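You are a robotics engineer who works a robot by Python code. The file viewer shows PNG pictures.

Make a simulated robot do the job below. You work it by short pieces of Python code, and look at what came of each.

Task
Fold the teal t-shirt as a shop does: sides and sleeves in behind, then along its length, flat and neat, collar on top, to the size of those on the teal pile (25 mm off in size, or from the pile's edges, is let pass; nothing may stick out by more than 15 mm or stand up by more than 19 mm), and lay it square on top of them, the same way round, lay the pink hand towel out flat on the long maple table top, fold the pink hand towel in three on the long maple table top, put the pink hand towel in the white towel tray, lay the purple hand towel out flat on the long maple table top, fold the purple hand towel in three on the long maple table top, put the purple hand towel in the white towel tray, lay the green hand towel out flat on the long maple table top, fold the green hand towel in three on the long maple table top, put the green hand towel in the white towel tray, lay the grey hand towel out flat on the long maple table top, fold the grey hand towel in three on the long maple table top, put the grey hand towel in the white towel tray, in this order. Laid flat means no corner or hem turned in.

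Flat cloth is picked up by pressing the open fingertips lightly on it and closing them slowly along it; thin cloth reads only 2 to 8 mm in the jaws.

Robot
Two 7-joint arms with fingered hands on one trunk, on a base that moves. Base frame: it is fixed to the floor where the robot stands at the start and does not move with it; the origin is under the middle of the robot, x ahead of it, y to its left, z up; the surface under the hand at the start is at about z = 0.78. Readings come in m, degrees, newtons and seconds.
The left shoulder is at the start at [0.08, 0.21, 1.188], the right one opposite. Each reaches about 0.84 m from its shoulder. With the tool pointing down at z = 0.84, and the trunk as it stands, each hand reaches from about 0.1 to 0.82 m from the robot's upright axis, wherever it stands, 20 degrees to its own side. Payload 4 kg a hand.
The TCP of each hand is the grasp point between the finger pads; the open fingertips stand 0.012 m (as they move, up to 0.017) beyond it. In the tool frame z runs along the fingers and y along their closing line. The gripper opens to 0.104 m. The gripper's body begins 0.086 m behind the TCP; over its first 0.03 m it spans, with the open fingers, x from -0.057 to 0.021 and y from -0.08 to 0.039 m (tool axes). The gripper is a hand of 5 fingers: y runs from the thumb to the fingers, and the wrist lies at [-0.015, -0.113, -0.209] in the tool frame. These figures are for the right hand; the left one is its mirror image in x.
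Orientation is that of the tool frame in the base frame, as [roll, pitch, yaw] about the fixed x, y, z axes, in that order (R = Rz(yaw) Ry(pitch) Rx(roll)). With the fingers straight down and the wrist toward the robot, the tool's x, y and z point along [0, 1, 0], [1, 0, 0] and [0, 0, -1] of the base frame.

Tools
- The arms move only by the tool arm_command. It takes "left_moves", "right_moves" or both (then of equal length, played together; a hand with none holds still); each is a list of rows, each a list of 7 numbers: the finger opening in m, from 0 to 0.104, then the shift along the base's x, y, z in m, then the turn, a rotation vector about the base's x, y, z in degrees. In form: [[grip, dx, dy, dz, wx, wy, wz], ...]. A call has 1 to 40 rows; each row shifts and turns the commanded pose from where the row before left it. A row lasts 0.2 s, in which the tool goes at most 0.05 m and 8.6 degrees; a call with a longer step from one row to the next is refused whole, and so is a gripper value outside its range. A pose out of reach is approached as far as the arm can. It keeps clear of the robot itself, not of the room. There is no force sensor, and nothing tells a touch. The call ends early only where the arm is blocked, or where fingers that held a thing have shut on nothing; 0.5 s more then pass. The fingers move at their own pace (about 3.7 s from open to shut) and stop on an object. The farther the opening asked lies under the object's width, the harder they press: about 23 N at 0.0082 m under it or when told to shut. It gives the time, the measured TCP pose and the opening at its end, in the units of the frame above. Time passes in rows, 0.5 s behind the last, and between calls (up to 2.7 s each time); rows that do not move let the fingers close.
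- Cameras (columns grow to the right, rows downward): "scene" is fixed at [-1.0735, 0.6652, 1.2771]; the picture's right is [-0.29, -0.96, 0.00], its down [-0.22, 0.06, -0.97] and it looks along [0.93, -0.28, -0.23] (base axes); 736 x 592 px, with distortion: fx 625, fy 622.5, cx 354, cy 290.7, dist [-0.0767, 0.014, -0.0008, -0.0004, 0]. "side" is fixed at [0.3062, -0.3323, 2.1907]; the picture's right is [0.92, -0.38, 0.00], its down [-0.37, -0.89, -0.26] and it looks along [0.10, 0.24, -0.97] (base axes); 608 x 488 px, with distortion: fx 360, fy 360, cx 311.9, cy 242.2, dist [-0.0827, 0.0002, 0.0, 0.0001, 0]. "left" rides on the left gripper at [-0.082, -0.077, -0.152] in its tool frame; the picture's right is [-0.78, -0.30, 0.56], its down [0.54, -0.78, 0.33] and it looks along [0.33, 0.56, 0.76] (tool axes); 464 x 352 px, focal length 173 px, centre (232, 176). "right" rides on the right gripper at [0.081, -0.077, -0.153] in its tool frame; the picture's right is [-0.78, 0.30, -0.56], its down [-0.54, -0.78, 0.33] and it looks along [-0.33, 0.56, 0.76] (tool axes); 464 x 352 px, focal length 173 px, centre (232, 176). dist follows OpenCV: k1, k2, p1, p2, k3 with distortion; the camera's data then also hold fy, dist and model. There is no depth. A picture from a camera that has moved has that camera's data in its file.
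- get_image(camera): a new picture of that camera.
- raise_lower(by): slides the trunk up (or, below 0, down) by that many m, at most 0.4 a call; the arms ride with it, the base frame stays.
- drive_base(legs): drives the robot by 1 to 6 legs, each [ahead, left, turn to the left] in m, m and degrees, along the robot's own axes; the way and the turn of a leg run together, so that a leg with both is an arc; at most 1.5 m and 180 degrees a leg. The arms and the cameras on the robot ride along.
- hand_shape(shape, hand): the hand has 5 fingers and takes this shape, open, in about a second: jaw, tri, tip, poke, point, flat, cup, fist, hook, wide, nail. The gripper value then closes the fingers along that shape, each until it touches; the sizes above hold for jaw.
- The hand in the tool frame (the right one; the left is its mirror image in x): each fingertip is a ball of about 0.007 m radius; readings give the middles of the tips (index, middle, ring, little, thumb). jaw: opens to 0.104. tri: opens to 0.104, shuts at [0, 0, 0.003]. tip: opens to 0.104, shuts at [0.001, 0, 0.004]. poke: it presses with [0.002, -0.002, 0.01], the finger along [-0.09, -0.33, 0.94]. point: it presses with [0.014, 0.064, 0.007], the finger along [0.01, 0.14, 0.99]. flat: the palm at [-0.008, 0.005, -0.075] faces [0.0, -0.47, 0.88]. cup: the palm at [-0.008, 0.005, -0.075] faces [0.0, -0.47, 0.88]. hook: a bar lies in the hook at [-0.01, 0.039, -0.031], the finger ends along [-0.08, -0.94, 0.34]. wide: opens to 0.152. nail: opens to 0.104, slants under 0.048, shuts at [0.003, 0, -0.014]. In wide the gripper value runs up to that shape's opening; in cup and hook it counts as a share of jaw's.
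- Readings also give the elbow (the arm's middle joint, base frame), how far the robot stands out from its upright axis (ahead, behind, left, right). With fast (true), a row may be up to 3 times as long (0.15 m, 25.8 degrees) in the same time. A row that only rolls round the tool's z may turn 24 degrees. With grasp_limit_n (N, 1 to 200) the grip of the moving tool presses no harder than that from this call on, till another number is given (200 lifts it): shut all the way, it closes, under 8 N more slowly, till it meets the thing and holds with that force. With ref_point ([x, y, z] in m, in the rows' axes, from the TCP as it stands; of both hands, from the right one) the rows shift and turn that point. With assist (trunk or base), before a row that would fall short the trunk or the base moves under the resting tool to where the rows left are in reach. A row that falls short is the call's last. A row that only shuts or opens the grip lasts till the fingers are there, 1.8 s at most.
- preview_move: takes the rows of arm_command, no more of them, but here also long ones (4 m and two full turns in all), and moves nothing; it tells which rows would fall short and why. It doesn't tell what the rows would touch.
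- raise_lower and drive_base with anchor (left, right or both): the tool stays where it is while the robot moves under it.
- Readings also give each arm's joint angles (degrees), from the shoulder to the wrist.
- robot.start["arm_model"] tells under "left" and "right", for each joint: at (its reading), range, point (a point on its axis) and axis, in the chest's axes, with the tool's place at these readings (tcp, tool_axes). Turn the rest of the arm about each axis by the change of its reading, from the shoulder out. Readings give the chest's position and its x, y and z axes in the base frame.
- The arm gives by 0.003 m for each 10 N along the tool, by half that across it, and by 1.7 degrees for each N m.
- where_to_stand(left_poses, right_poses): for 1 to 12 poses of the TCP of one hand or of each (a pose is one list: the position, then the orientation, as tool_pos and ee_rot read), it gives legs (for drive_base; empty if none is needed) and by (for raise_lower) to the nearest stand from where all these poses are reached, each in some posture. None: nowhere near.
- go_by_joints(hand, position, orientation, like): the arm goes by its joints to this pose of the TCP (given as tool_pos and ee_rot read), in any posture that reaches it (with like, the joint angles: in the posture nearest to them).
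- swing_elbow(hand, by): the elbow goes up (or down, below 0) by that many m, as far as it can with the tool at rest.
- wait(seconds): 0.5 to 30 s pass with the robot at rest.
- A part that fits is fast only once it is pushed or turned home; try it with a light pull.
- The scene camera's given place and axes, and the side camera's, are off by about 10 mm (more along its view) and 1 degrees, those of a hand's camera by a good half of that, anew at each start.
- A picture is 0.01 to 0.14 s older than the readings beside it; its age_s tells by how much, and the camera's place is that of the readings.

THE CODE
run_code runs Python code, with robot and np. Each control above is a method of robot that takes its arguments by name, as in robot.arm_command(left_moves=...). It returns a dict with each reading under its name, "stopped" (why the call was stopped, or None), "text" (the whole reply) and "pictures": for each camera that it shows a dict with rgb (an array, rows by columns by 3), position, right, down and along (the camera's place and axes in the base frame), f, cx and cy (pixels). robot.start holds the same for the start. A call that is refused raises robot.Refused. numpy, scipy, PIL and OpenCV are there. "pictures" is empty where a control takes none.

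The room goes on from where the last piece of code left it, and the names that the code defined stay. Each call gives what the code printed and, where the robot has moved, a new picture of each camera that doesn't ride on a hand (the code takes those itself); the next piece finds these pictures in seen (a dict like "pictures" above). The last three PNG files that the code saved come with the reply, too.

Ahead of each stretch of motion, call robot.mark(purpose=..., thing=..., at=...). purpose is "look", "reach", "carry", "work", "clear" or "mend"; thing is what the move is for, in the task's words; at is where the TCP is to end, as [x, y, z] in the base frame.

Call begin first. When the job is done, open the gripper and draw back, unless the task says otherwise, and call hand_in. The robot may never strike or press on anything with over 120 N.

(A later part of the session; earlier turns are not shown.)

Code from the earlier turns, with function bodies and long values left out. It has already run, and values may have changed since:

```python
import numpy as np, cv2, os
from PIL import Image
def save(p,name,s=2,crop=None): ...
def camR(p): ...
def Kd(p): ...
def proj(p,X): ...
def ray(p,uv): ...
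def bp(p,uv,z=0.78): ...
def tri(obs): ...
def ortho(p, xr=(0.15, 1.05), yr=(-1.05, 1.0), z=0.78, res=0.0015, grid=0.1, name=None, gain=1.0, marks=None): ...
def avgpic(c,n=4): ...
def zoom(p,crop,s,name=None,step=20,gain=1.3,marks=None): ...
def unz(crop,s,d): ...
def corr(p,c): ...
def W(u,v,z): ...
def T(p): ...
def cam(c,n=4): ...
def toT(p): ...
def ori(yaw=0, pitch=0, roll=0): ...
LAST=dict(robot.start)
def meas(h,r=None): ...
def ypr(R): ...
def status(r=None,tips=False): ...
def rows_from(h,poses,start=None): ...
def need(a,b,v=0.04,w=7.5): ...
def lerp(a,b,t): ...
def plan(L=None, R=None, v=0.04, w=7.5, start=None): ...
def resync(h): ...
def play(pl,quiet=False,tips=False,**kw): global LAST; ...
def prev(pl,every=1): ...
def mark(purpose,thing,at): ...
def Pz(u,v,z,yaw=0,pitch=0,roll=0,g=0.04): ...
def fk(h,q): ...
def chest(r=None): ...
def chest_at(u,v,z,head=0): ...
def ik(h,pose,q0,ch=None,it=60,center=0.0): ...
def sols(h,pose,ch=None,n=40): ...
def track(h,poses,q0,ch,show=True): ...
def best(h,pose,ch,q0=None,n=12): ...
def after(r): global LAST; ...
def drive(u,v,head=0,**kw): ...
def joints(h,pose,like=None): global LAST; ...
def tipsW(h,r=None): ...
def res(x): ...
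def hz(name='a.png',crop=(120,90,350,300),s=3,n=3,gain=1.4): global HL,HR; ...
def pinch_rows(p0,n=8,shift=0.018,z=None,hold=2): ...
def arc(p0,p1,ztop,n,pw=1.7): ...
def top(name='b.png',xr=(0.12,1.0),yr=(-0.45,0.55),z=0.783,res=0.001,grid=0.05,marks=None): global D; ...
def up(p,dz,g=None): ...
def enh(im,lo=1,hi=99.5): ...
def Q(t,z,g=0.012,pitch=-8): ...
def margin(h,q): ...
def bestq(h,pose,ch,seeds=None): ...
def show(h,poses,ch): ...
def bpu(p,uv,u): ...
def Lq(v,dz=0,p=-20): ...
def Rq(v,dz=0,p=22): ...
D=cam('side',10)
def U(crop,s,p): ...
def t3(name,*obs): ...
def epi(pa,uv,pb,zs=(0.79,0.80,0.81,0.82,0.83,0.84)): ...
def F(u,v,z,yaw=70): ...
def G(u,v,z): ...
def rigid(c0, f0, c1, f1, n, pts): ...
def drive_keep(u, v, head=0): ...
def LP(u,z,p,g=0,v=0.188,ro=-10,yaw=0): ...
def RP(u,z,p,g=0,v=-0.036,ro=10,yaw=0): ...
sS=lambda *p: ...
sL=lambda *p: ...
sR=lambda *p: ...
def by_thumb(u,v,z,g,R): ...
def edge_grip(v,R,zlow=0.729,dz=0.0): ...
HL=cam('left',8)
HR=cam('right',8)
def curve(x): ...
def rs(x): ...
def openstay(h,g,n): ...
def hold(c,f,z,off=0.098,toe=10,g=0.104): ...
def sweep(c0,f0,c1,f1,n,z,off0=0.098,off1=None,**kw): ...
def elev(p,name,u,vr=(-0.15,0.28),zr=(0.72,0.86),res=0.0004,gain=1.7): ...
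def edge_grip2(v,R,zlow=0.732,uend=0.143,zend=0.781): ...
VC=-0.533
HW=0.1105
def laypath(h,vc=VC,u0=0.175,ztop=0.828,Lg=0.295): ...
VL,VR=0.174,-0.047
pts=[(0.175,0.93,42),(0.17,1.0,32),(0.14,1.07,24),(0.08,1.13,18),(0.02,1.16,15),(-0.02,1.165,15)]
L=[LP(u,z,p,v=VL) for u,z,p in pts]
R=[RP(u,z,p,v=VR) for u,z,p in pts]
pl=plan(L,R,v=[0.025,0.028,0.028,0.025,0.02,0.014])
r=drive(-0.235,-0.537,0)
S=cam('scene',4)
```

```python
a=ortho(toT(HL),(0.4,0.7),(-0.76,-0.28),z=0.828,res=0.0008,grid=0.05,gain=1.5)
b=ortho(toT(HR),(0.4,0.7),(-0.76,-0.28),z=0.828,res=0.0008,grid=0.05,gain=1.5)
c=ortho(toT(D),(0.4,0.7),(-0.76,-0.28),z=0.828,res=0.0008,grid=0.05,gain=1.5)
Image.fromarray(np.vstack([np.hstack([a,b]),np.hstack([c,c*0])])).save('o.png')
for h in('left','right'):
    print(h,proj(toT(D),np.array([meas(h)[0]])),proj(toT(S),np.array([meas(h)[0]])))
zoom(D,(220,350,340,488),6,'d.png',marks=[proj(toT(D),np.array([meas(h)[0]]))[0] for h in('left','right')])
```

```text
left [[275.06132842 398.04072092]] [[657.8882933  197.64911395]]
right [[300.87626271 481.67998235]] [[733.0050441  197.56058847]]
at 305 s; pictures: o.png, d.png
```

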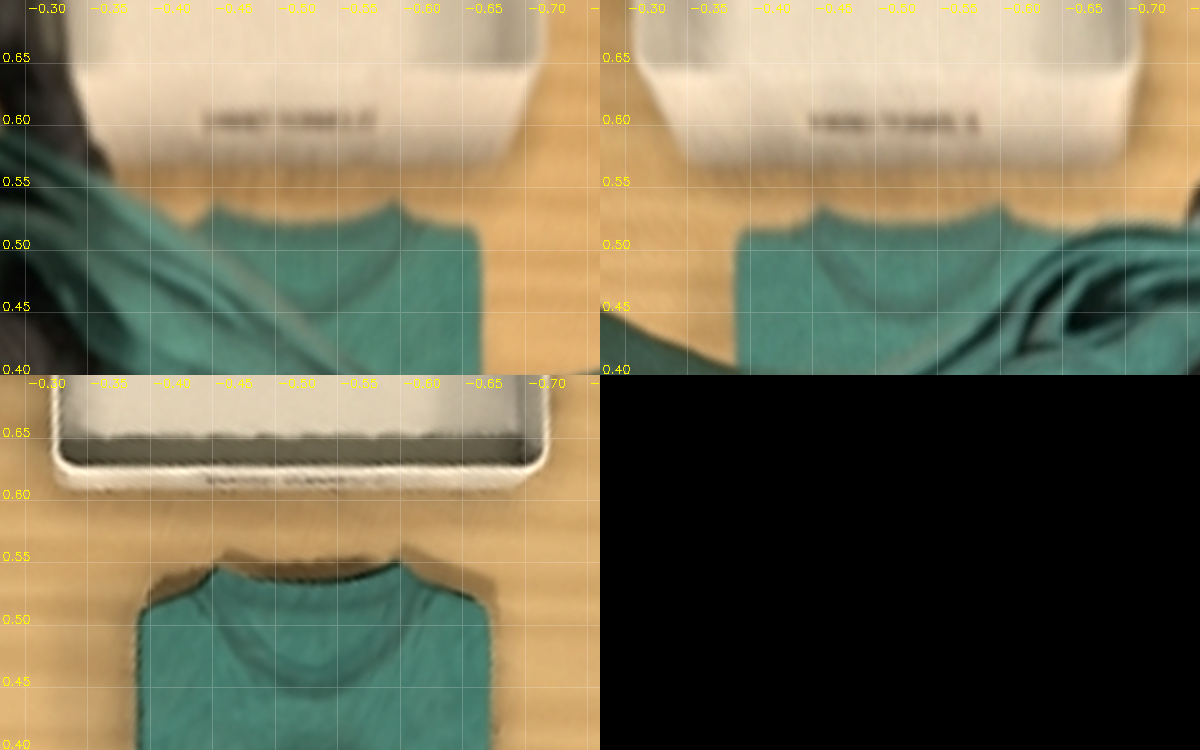

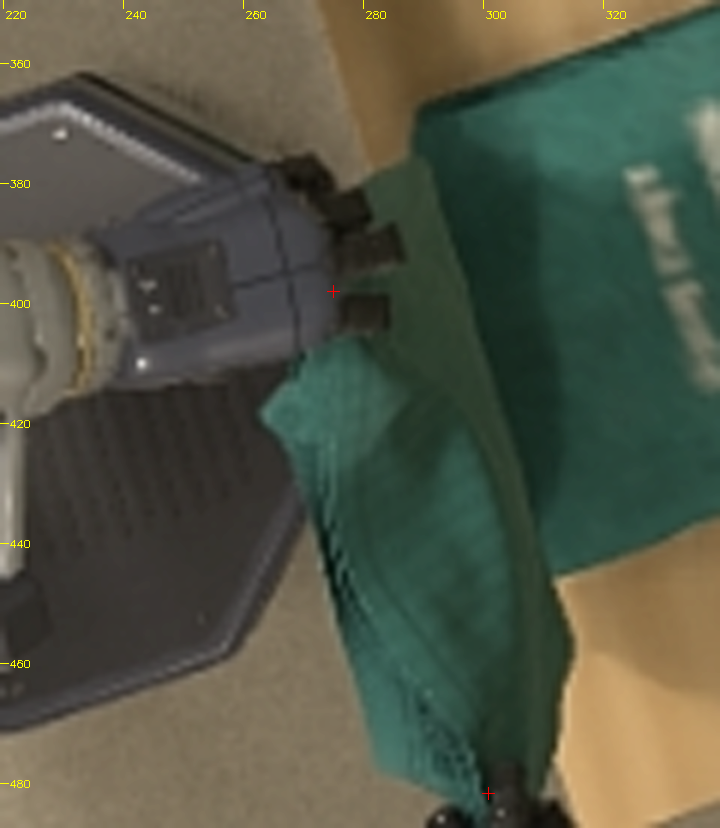

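```python
VC=-0.528
def laypt(a,r,p,g=0):
    a=np.radians(a); u=0.185+r*np.sin(a); z=0.835+r*np.cos(a); e=0.007
    return (LP(u-e/2*np.sin(a),z-e/2*np.cos(a),p,g,v=VC+HW),RP(u+e/2*np.sin(a),z+e/2*np.cos(a),p,g,v=VC-HW))
W=[laypt(-2.5,0.305,12),laypt(-2,0.284,10),laypt(3,0.278,7),laypt(10,0.274,2),laypt(20,0.268,-6),laypt(30,0.263,-13),laypt(38,0.26,-19)]
pl=plan([w[0] for w in W],[w[1] for w in W],v=[0.012,0.01,0.012,0.016,0.02,0.02,0.02])
r=prev(pl)
if 'every row' in r['text']:
    play(pl)
    hz('h.png',(0,0,464,352),1.5)
    S=cam('scene',4); zoom(S,(540,200,736,380),5,'s.png',gain=1.6)
    top('t.png',(0.0,0.7),(-0.85,-0.2),0.825,0.0008)
```

```text
20 rows, every 1 : every row is in reach
left fingertips at the last pose, as now bent (base frame): [[0.324, -0.448, 1.031], [0.324, -0.427, 1.028], [0.32, -0.41, 1.03], [0.325, -0.394, 1.039], [0.308, -0.44, 1.038]]
right fingertips at the last pose, as now bent (base frame): [[0.312, -0.652, 1.035], [0.31, -0.67, 1.033], [0.304, -0.686, 1.037], [0.306, -0.703, 1.046], [0.294, -0.657, 1.042]]
left pos [ 0.3432 -0.4168  1.0367] err mm [ 0.3  0.7 -0.4] ypr [ -0.  -18.7 -10. ] w 0.0032 q [30, 86, -68, 72, 73, -90, 44] elb [ 0.09 -0.17  1.16]
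right pos [ 0.3465 -0.6384  1.042 ] err mm [-0.7  0.1 -0.6] ypr [  0.  -18.7  10.1] w 0.0 q [26, 89, -71, 70, 75, -88, 47] elb [ 0.11 -0.9   1.18]
t 310.6 base [-0.2711, -0.5289, -3.6] chest z 1.1925 stopped None
at 311 s; pictures: scene, side, h.png, s.png, t.png
```

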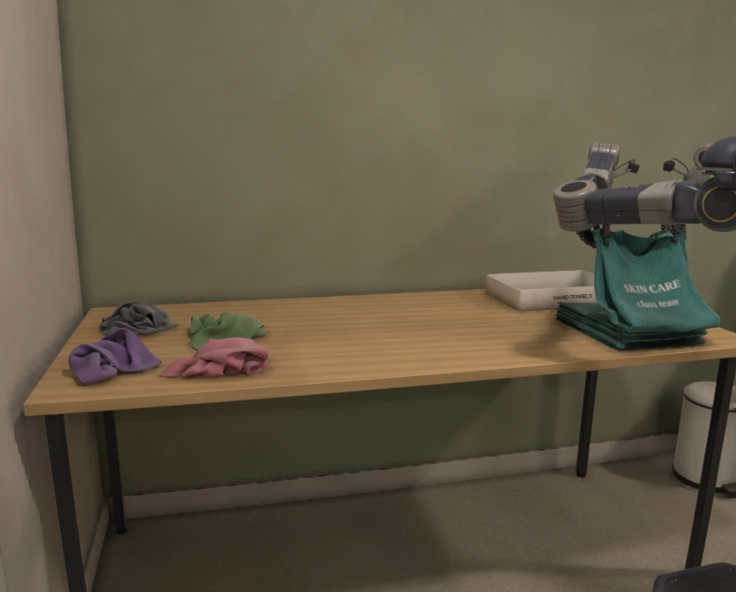

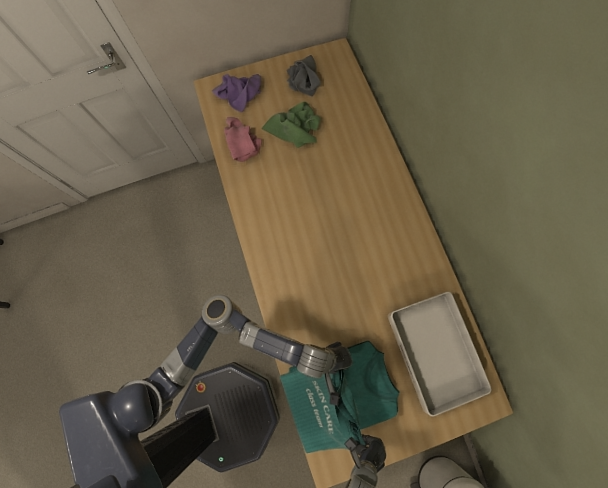

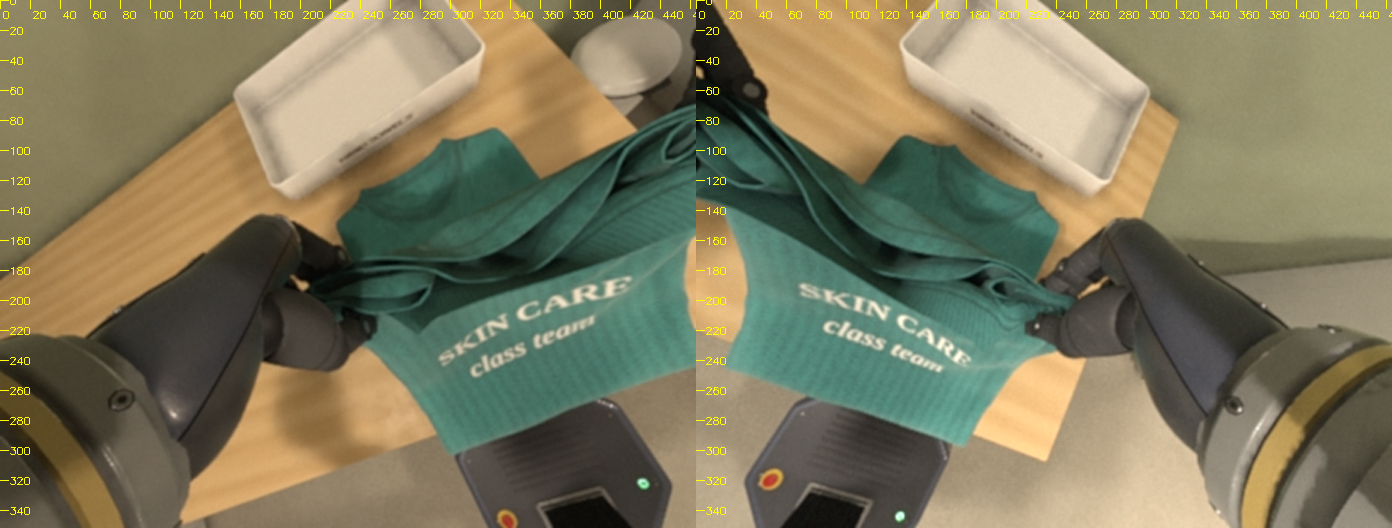

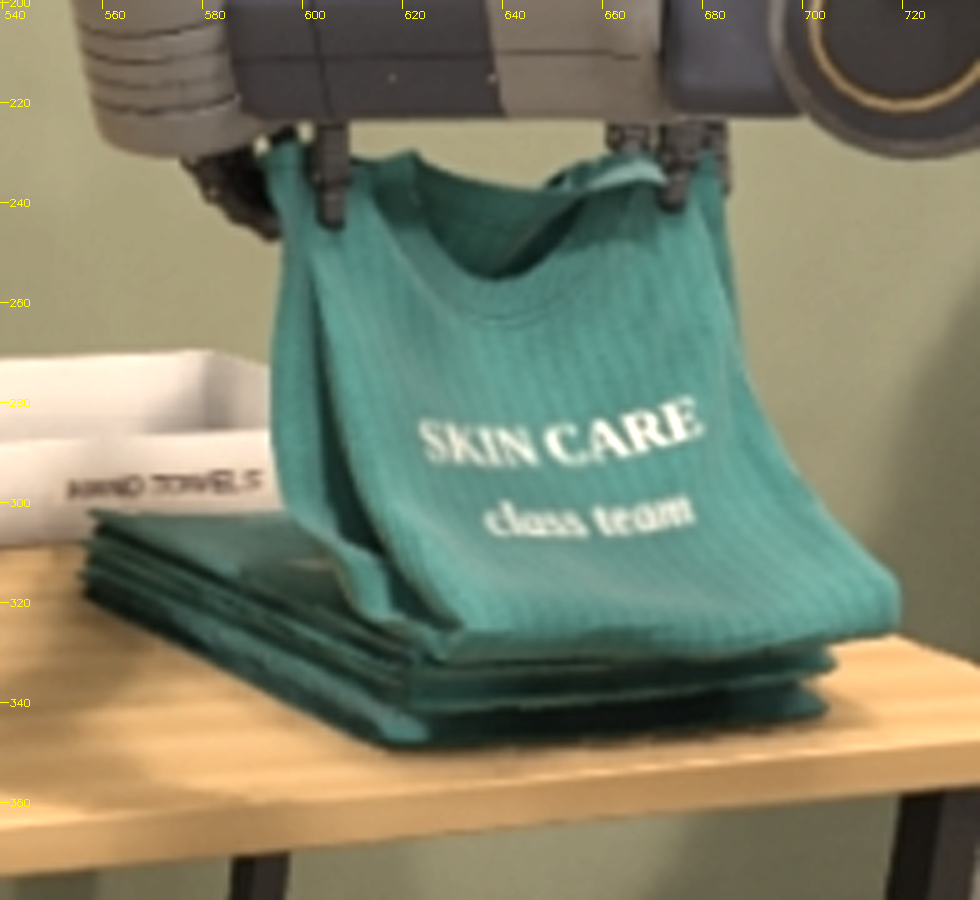

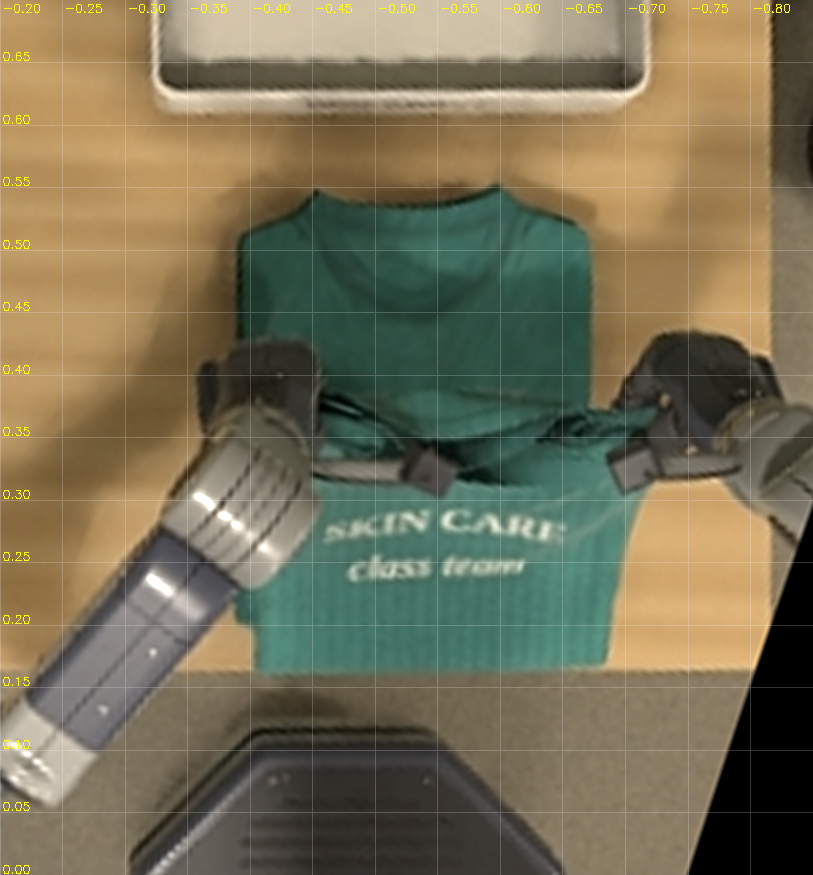

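```python
r=drive(-0.05,-0.53,0,anchor='both')
VC=-0.526
def laypt(a,r,p,g=0,e=-0.001):
    a=np.radians(a); u=0.185+r*np.sin(a); z=0.835+r*np.cos(a)
    return (LP(u-e/2*np.sin(a),z-e/2*np.cos(a),p,g,v=VC+HW),RP(u+e/2*np.sin(a),z+e/2*np.cos(a),p,g,v=VC-HW))
W=[laypt(43,0.272,-23),laypt(51,0.279,-29),laypt(60,0.282,-35),laypt(68,0.284,-40),laypt(75,0.286,-44)]
pl=plan([w[0] for w in W],[w[1] for w in W],v=0.016)
r=prev(pl)
if 'every row' in r['text']:
    play(pl)
    hz('h.png',(0,0,464,352),1.5)
    S=cam('scene',4); zoom(S,(540,230,736,380),5,'s.png',gain=1.6)
    top('t.png',(0.0,0.7),(-0.85,-0.2),0.835,0.0008)
```

```text
left pos [ 0.3432 -0.4183  1.0369] err mm [0. 0. 0.] ypr [ -0.1 -19.1 -10. ] w 0.0032 q [43, 82, -66, 116, 78, -101, 72] elb [ 0.23 -0.1   1.14]
right pos [ 0.3467 -0.6398  1.0421] err mm [0. 0. 0.] ypr [ -0.1 -18.9   9.9] w 0.0 q [44, 86, -67, 115, 81, -98, 72] elb [ 0.23 -0.96  1.16]
t 315.6 base [-0.0801, -0.524, -3.5] chest z 1.1896 stopped None
base T [-0.047 -0.528  0.   ]
14 rows, every 1 : every row is in reach
left fingertips at the last pose, as now bent (base frame): [[0.439, -0.454, 0.9], [0.437, -0.434, 0.898], [0.435, -0.416, 0.903], [0.444, -0.4, 0.908], [0.426, -0.447, 0.914]]
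right fingertips at the last pose, as now bent (base frame): [[0.421, -0.657, 0.9], [0.418, -0.675, 0.899], [0.414, -0.691, 0.905], [0.42, -0.709, 0.91], [0.409, -0.663, 0.913]]
left pos [ 0.4602 -0.4153  0.9092] err mm [-1.5  0.2  0. ] ypr [  0.2 -43.7  -9.6] w 0.001 q [26, 76, -79, 63, 82, -94, 42] elb [ 0.28 -0.18  1.11]
right pos [ 0.4595 -0.6366  0.909 ] err mm [-1.3 -0.1  0.1] ypr [  0.1 -43.7  10.1] w 0.0 q [25, 76, -79, 63, 82, -93, 43] elb [ 0.28 -0.88  1.11]
t 319.0 base [-0.0802, -0.524, -3.5] chest z 1.1891 stopped None
at 319 s; pictures: scene, side, h.png, s.png, t.png
```

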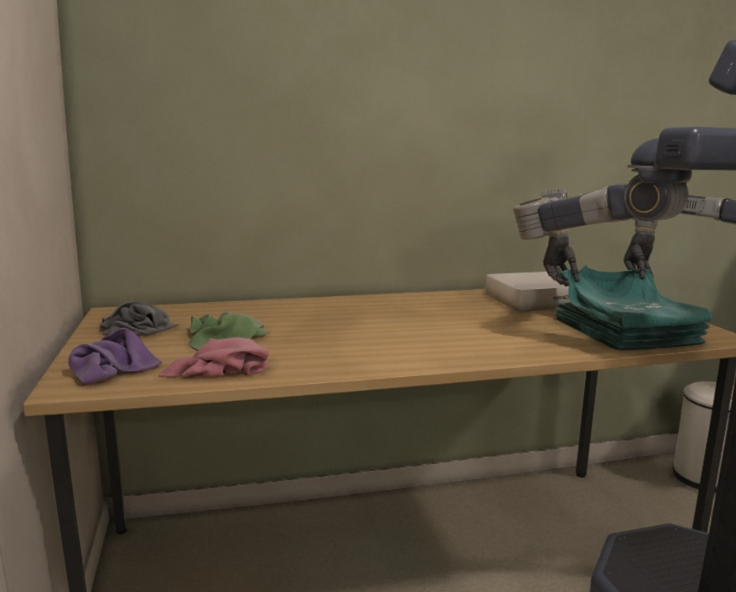

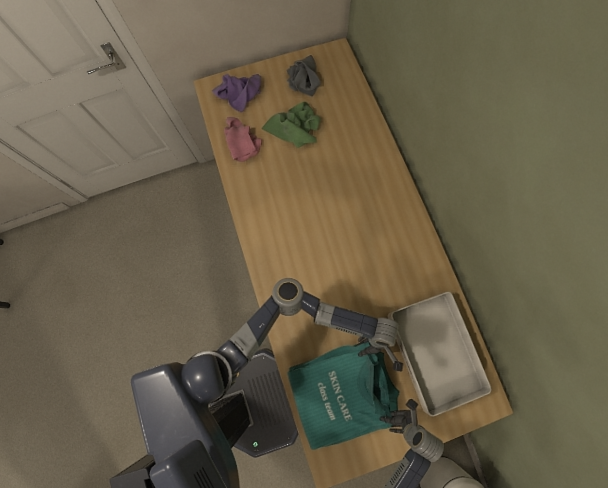

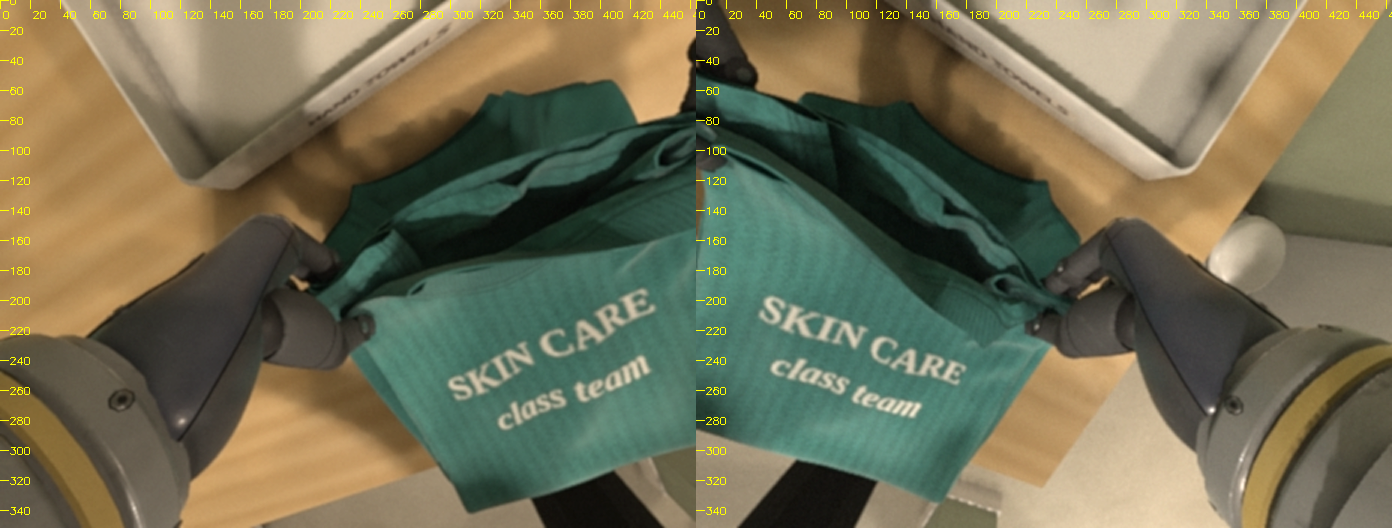

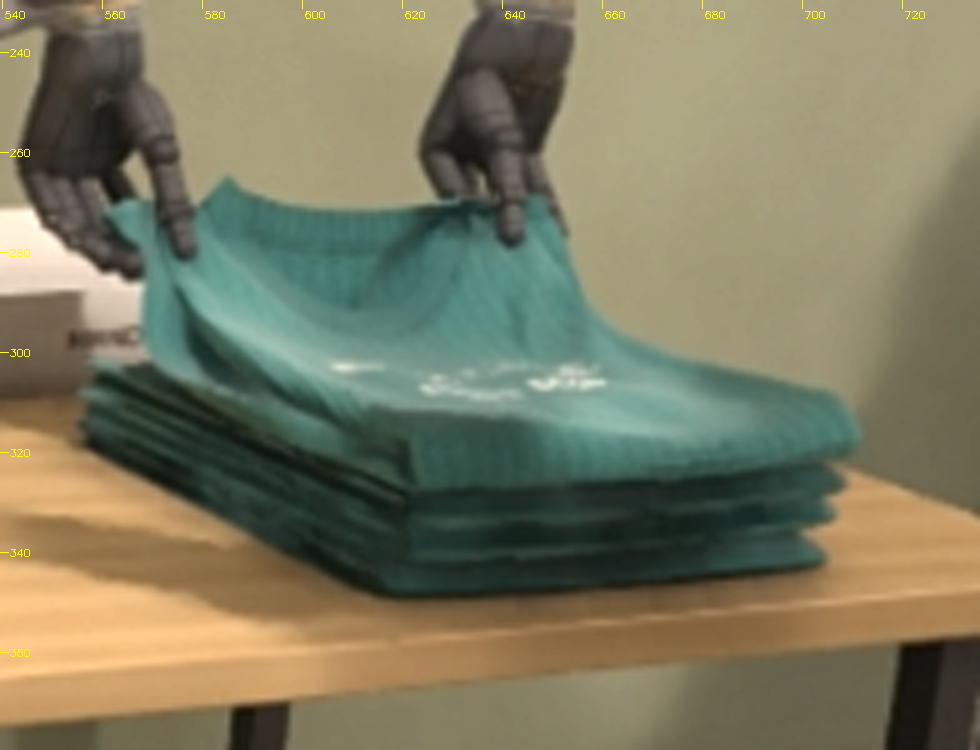

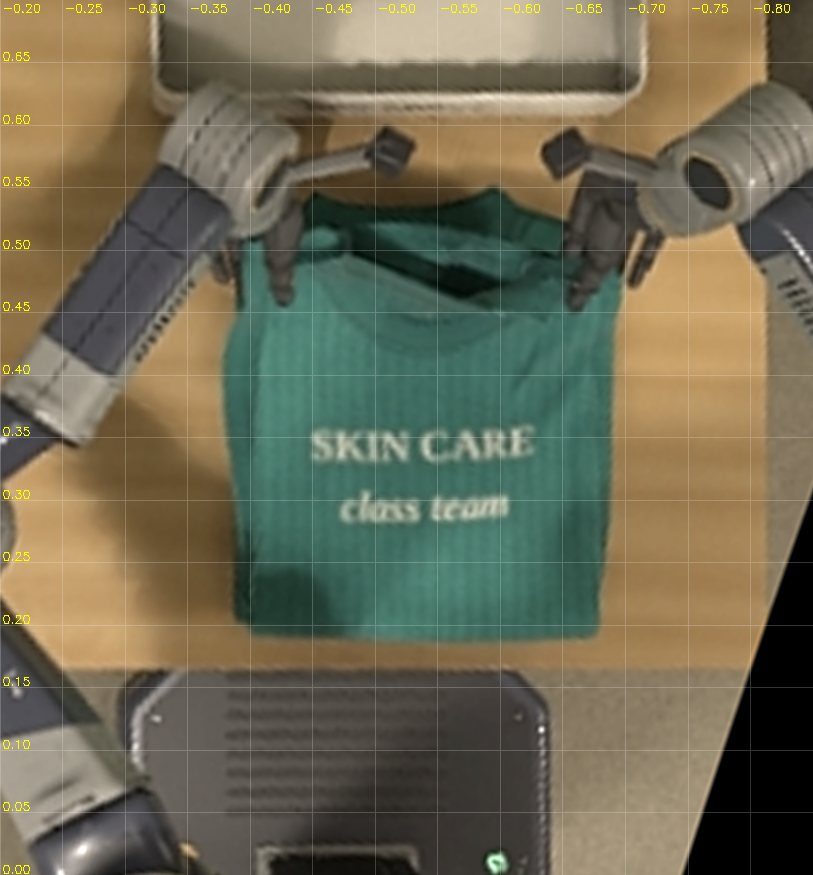

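```python
W=[laypt(80,0.289,-48),laypt(85,0.292,-52)]
pl=plan([w[0] for w in W],[w[1] for w in W],v=0.01)
r=prev(pl)
if 'every row' in r['text']:
    play(pl,tips=True)
    hz('h.png',(150,40,464,330),2.2)
    S=cam('scene',4); zoom(S,(540,240,736,360),6,'s.png',gain=1.8)
    top('t.png',(0.14,0.64),(-0.76,-0.3),0.84,0.0006)
```

```text
6 rows, every 1 : every row is in reach
left fingertips at the last pose, as now bent (base frame): [[0.451, -0.451, 0.849], [0.45, -0.435, 0.85], [0.448, -0.417, 0.855], [0.457, -0.401, 0.859], [0.441, -0.446, 0.865]]
right fingertips at the last pose, as now bent (base frame): [[0.435, -0.658, 0.851], [0.432, -0.676, 0.851], [0.428, -0.692, 0.857], [0.435, -0.71, 0.862], [0.424, -0.664, 0.866]]
left pos [ 0.4761 -0.4159  0.8608] err mm [-0.3 -0.4  0.3] ypr [  0.1 -51.8  -9.6] w 0.0007 q [16, 73, -79, 42, 84, -94, 32] elb [ 0.3  -0.22  1.1 ]
   tips [[-0.007, 0.0106, 0.0054], [0.0106, 0.0074, 0.0046], [0.0281, 0.0029, 0.0001], [0.0427, 0.0049, -0.0125], [-0.0019, -0.0086, 0.0033]] low z [0.8429 0.8441 0.8486 0.8532 0.8587]
right pos [ 0.474  -0.6362  0.8609] err mm [-1.4  0.3  0.5] ypr [  0.4 -52.   10.3] w 0.0 q [16, 73, -79, 42, 84, -94, 33] elb [ 0.3  -0.83  1.1 ]
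   tips [[0.0055, 0.0081, 0.005], [-0.0126, 0.007, 0.0032], [-0.0281, 0.0009, -0.0004], [-0.0431, 0.0021, -0.0119], [-0.0003, -0.0095, 0.0042]] low z [0.8451 0.8451 0.8504 0.8547 0.8588]
t 320.9 base [-0.0802, -0.524, -3.5] chest z 1.1892 stopped None
at 322 s; pictures: scene, side, h.png, s.png, t.png
```

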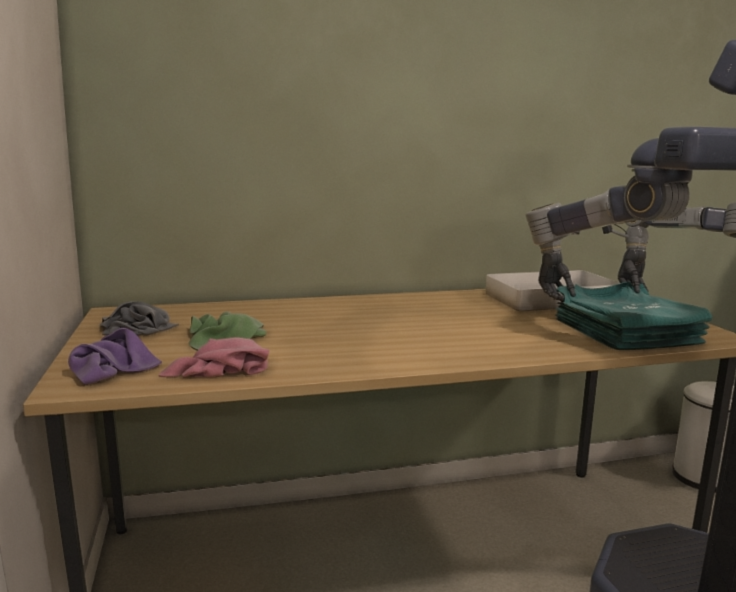

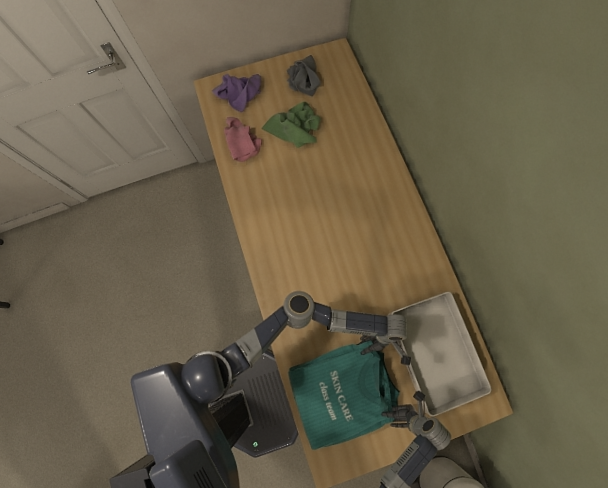

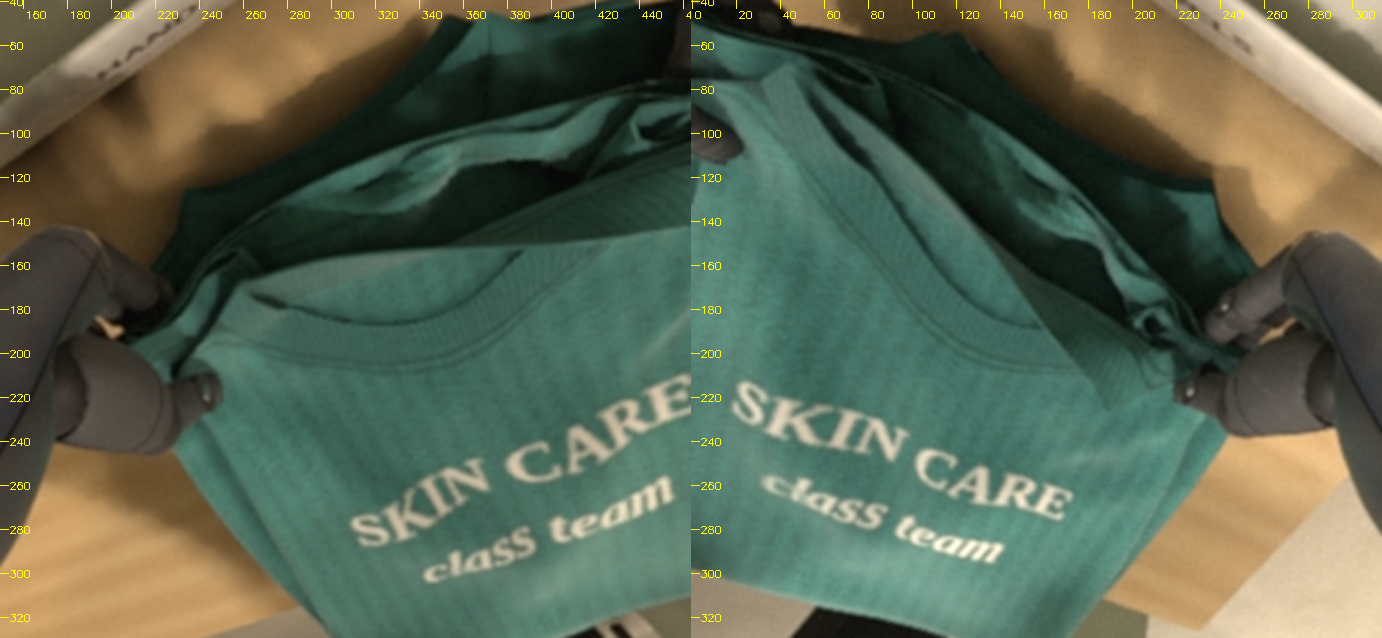

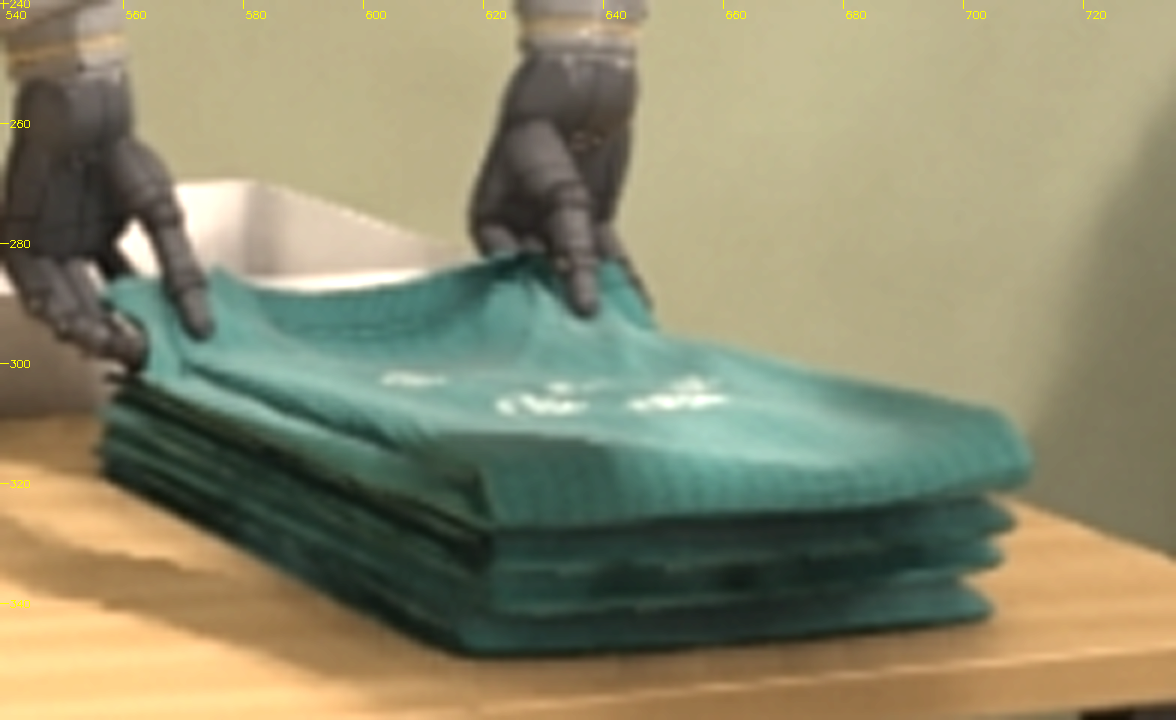

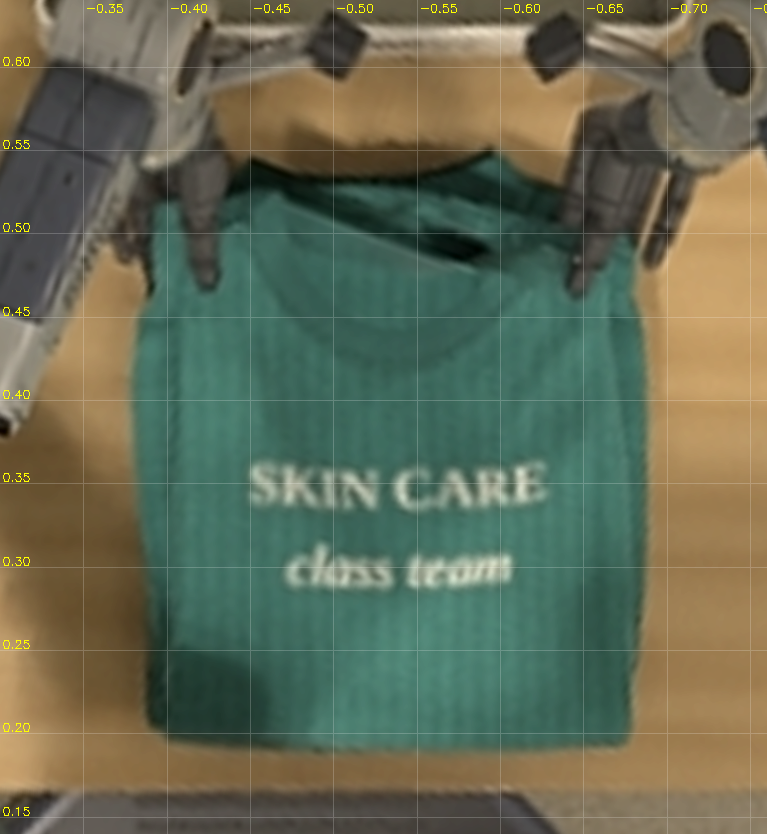

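```python
L=openstay('left',0.03,5); R=openstay('right',0.03,5)
vl,vr=VC+HW,VC-HW
L+=[L[-1],Pz(0.503,vl,0.874,0,-40,-10,0.036),Pz(0.515,vl+0.005,0.91,0,-24,-10,0.045),Pz(0.47,vl+0.06,0.96,0,-5,-10,0.07)]
R+=[R[-1],Pz(0.503,vr,0.874,0,-40,10,0.036),Pz(0.515,vr-0.005,0.91,0,-24,10,0.045),Pz(0.47,vr-0.06,0.96,0,-5,10,0.07)]
pl=plan(L,R,v=[0.04]*6+[0.008,0.015,0.025])
r=prev(pl)
if 'every row' in r['text']:
    mark('clear','teal t-shirt',R[-1][0]); play(pl)
    hz('h.png',(200,30,464,330),2.4)
    S=cam('scene',4); zoom(S,(540,240,736,360),6,'s.png',gain=1.8)
    top('t.png',(0.14,0.64),(-0.76,-0.3),0.84,0.0006)
```

```text
18 rows, every 1 : every row is in reach
left fingertips at the last pose, as now bent (base frame): [[0.455, -0.394, 0.955], [0.454, -0.375, 0.953], [0.449, -0.358, 0.955], [0.454, -0.341, 0.964], [0.437, -0.388, 0.958]]
right fingertips at the last pose, as now bent (base frame): [[0.433, -0.718, 0.955], [0.43, -0.736, 0.954], [0.423, -0.752, 0.955], [0.424, -0.769, 0.965], [0.414, -0.723, 0.957]]
left pos [ 0.4697 -0.3563  0.9595] err mm [-0.3 -0.8 -0.5] ypr [ -0.   -4.8 -10.1] w 0.0668 q [54, 75, -82, 103, 59, -72, 52] elb [ 0.19 -0.08  1.11]
right pos [ 0.4701 -0.6964  0.9606] err mm [0.1 0.1 0.6] ypr [-0.3 -4.9  9.9] w 0.0717 q [52, 76, -82, 103, 59, -73, 54] elb [ 0.19 -0.98  1.12]
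t 326.0 base [-0.0803, -0.524, -3.5] chest z 1.1904 stopped None
at 326 s; pictures: scene, side, h.png, s.png, t.png
```

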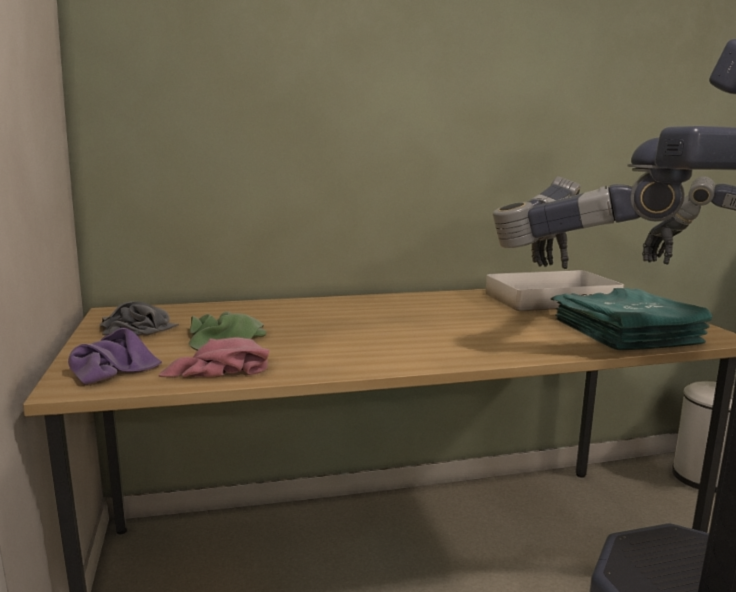

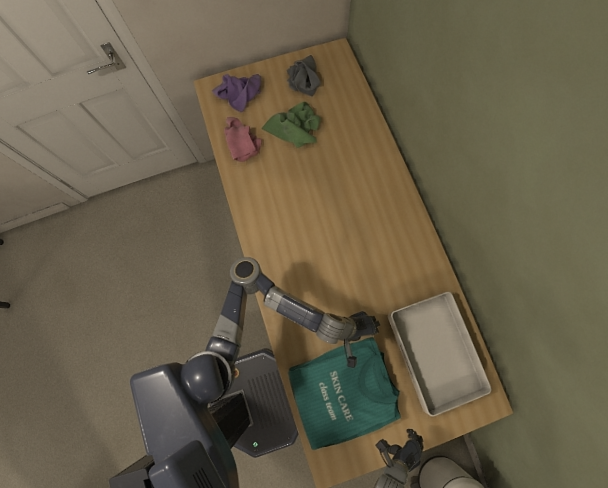

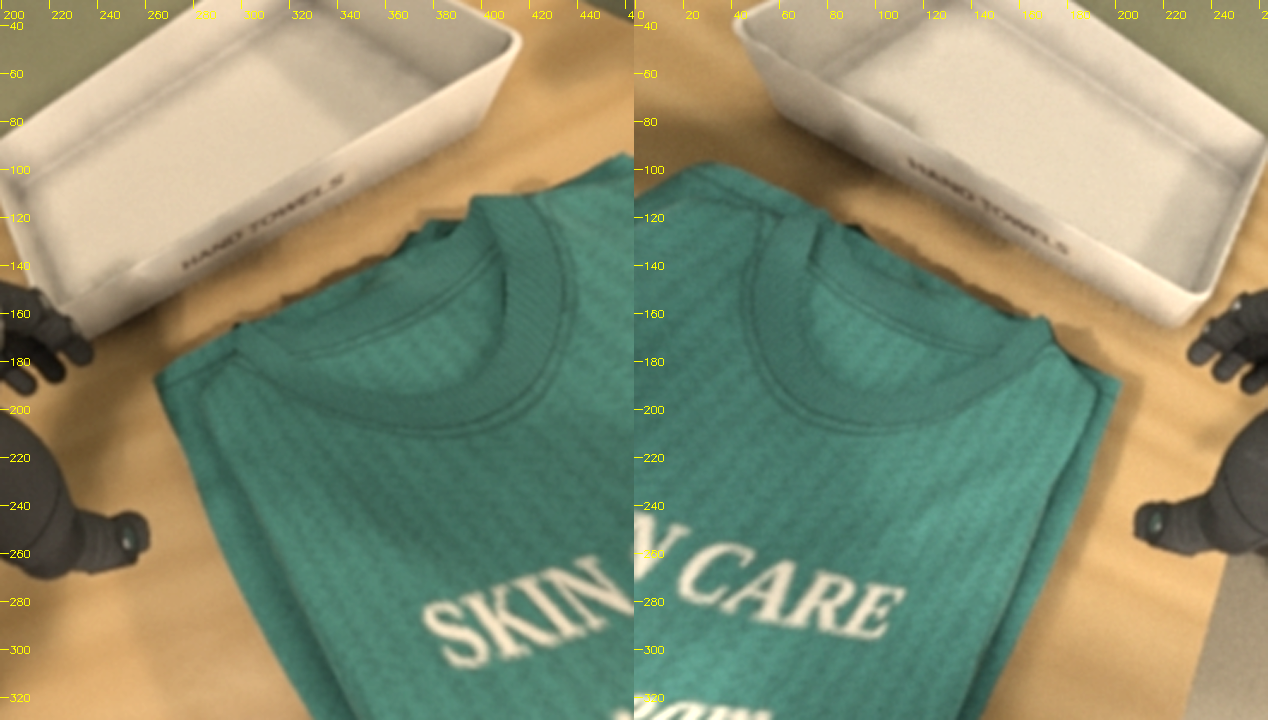

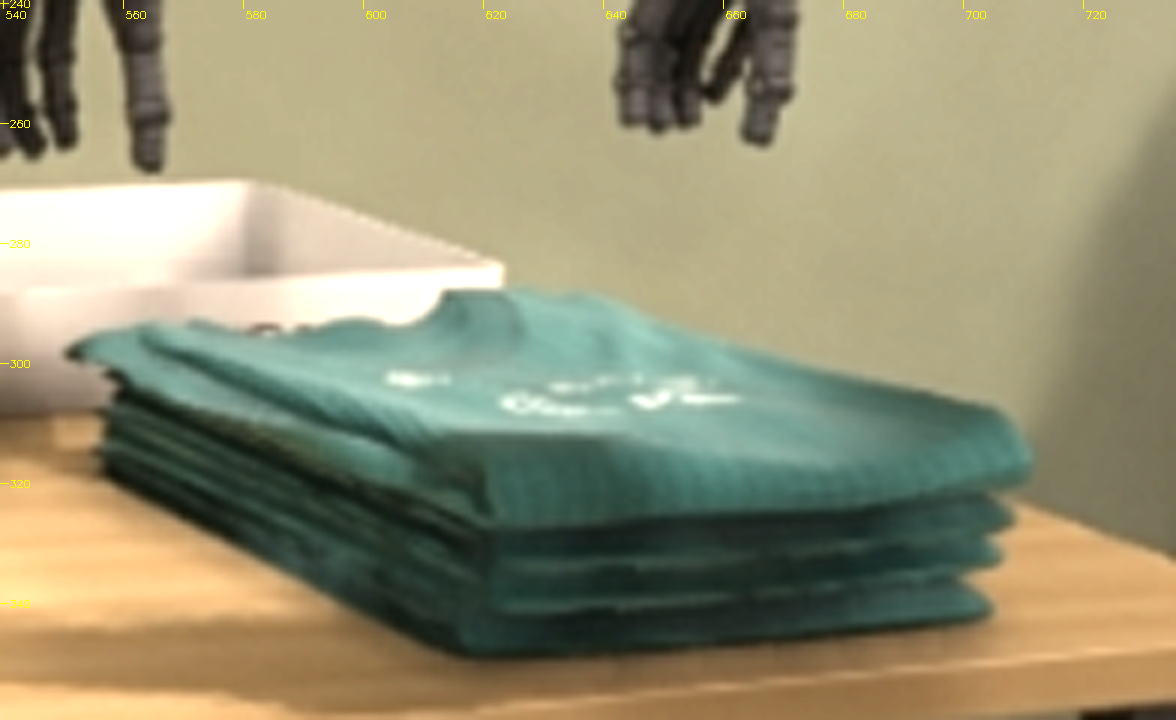

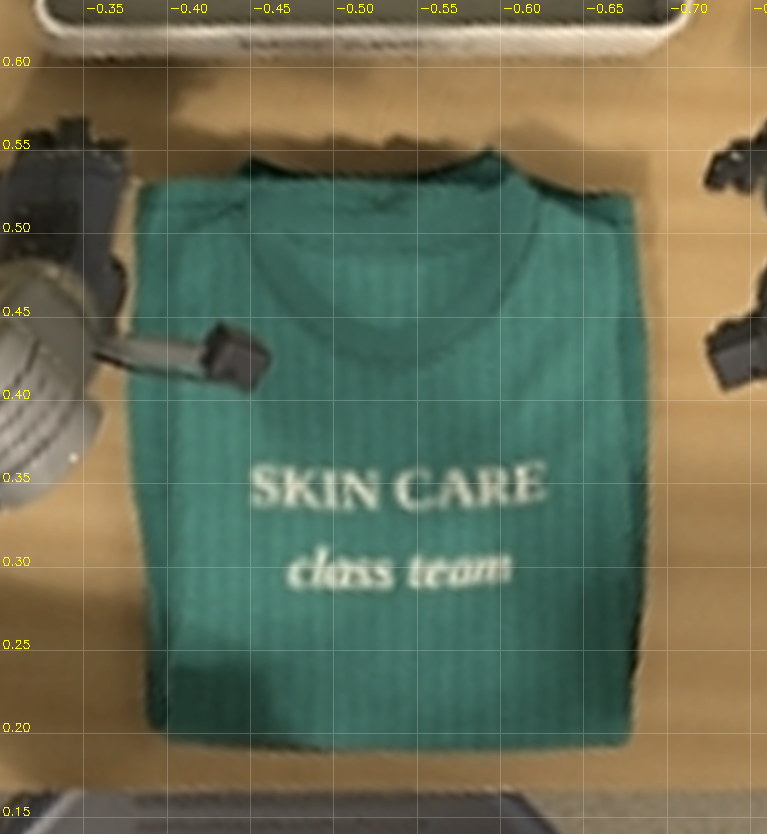

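```python
t3('hem L',(HL,(264,187)),(HR,(32,97)),(S,(551,298)))
t3('hem R',(HL,(459,93)),(HR,(202,189)))
t3('collar R',(HL,(396,112)),(HR,(170,162)),(S,(613,288)))
t3('collar L',(HL,(305,164)),(HR,(68,114)))
t3('pile collar R',(HL,(378,121)),(HR,(160,162)))
t3('pile collar L',(HL,(298,164)),(HR,(92,123)))
def sweepmap(A,B,ur,vr,zs,res=0.002,win=9):
    a,b=toT(A),toT(B)
    us=np.arange(ur[1],ur[0],-res); vs=np.arange(vr[1],vr[0],-res); V,Uu=np.meshgrid(vs,us)
    ga=np.asarray(A['rgb']).astype(np.float32).mean(2); gb=np.asarray(B['rgb']).astype(np.float32).mean(2)
    sc=[]
    for z in zs:
        X=np.stack([Uu,V,np.full_like(V,z)],-1).reshape(-1,3)
        pa=proj(a,X).reshape(*V.shape,2).astype(np.float32); pb=proj(b,X).reshape(*V.shape,2).astype(np.float32)
        ia=cv2.remap(ga,pa[...,0],pa[...,1],cv2.INTER_LINEAR); ib=cv2.remap(gb,pb[...,0],pb[...,1],cv2.INTER_LINEAR)
        ia=ia-cv2.GaussianBlur(ia,(0,0),3); ib=ib-cv2.GaussianBlur(ib,(0,0),3)
        f=lambda x:cv2.GaussianBlur(x,(0,0),win/2)
        sc.append(f(ia*ib)/np.sqrt(f(ia*ia)*f(ib*ib)+1e-3))
    sc=np.array(sc); return us,vs,np.array(zs)[sc.argmax(0)],sc.max(0)
HL=cam('left',10);HR=cam('right',10)
us,vs,Z,Q=sweepmap(HL,HR,(0.28,0.56),(-0.70,-0.37),np.arange(0.81,0.885,0.001))
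print('      '+' '.join('%4d'%(-v*1000) for v in vs[::10]))
for i in range(0,len(us),10):
    print('%.3f '%us[i]+' '.join(('%4d'%(Z[i,j]*1000) if Q[i,j]>0.5 else '   .') for j in range(0,len(vs),10)))
a=ortho(toT(HL),(0.2,0.58),(-0.72,-0.35),z=0.838,res=0.0006,grid=0.05,gain=1.7)
b=ortho(toT(HR),(0.2,0.58),(-0.72,-0.35),z=0.838,res=0.0006,grid=0.05,gain=1.7)
Image.fromarray(np.hstack([a,b])).save('o.png')
```

```text
hem L [ 0.529 -0.381  0.835] [[-0.3, -0.6], [-0.6, 0.3], [0.1, 0.1]]
hem R [ 0.516 -0.67   0.851] [[0.4, 0.5], [0.2, -0.4]]
collar R [ 0.533 -0.6    0.854] [[-0.7, 0.1], [-0.5, -1.4], [1.0, 0.3]]
collar L [ 0.518 -0.454  0.868] [[0.0, 0.0], [0.0, -0.0]]
pile collar R [ 0.535 -0.585  0.838] [[1.8, 2.5], [1.3, -2.4]]
pile collar L [ 0.545 -0.454  0.818] [[0.0, 0.1], [0.0, -0.1]]
       370  390  410  430  450  470  490  510  530  550  570  590  610  630  650  670  690
0.560    .  849  855  868  872  861  862  867  826  842  839  870  868    .  838  832  829
0.540  866  842  859  873  814  859  873  825  826  810  844  884  853    .    .    .    .
0.520  839  840  843  845    .  861  884  838  835  879  849  884  852  853  850    .    .
0.500    .    .    .  849  847  846  839  841  845  842  852  854  824  859    .    .    .
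0.480    .    .    .  851  848    .  838  840  840  840    .  819  859    .    .    .    .
0.460    .    .    .  817  850  847  838  839  839  840    .  855    .    .    .    .    .
0.440    .    .    .    .    .  846  844  840  839  841  847    .    .    .    .    .    .
0.420    .    .    .    .    .    .  845  844  846  847    .    .    .    .    .    .    .
0.400    .    .    .    .    .    .    .  848  848    .    .    .    .    .    .    .    .
0.380    .    .    .    .    .    .    .  833  816    .    .    .    .    .    .    .    .
0.360    .    .    .    .    .    .    .  850    .    .    .    .    .    .    .    .    .
0.340    .    .    .    .    .    .    .  850    .    .    .    .    .    .    .    .    .
0.320    .    .    .    .    .    .    .    .    .    .    .    .    .    .    .    .    .
0.300    .    .    .    .    .    .    .    .    .    .    .    .    .    .    .    .    .
at 326 s; pictures: o.png
```

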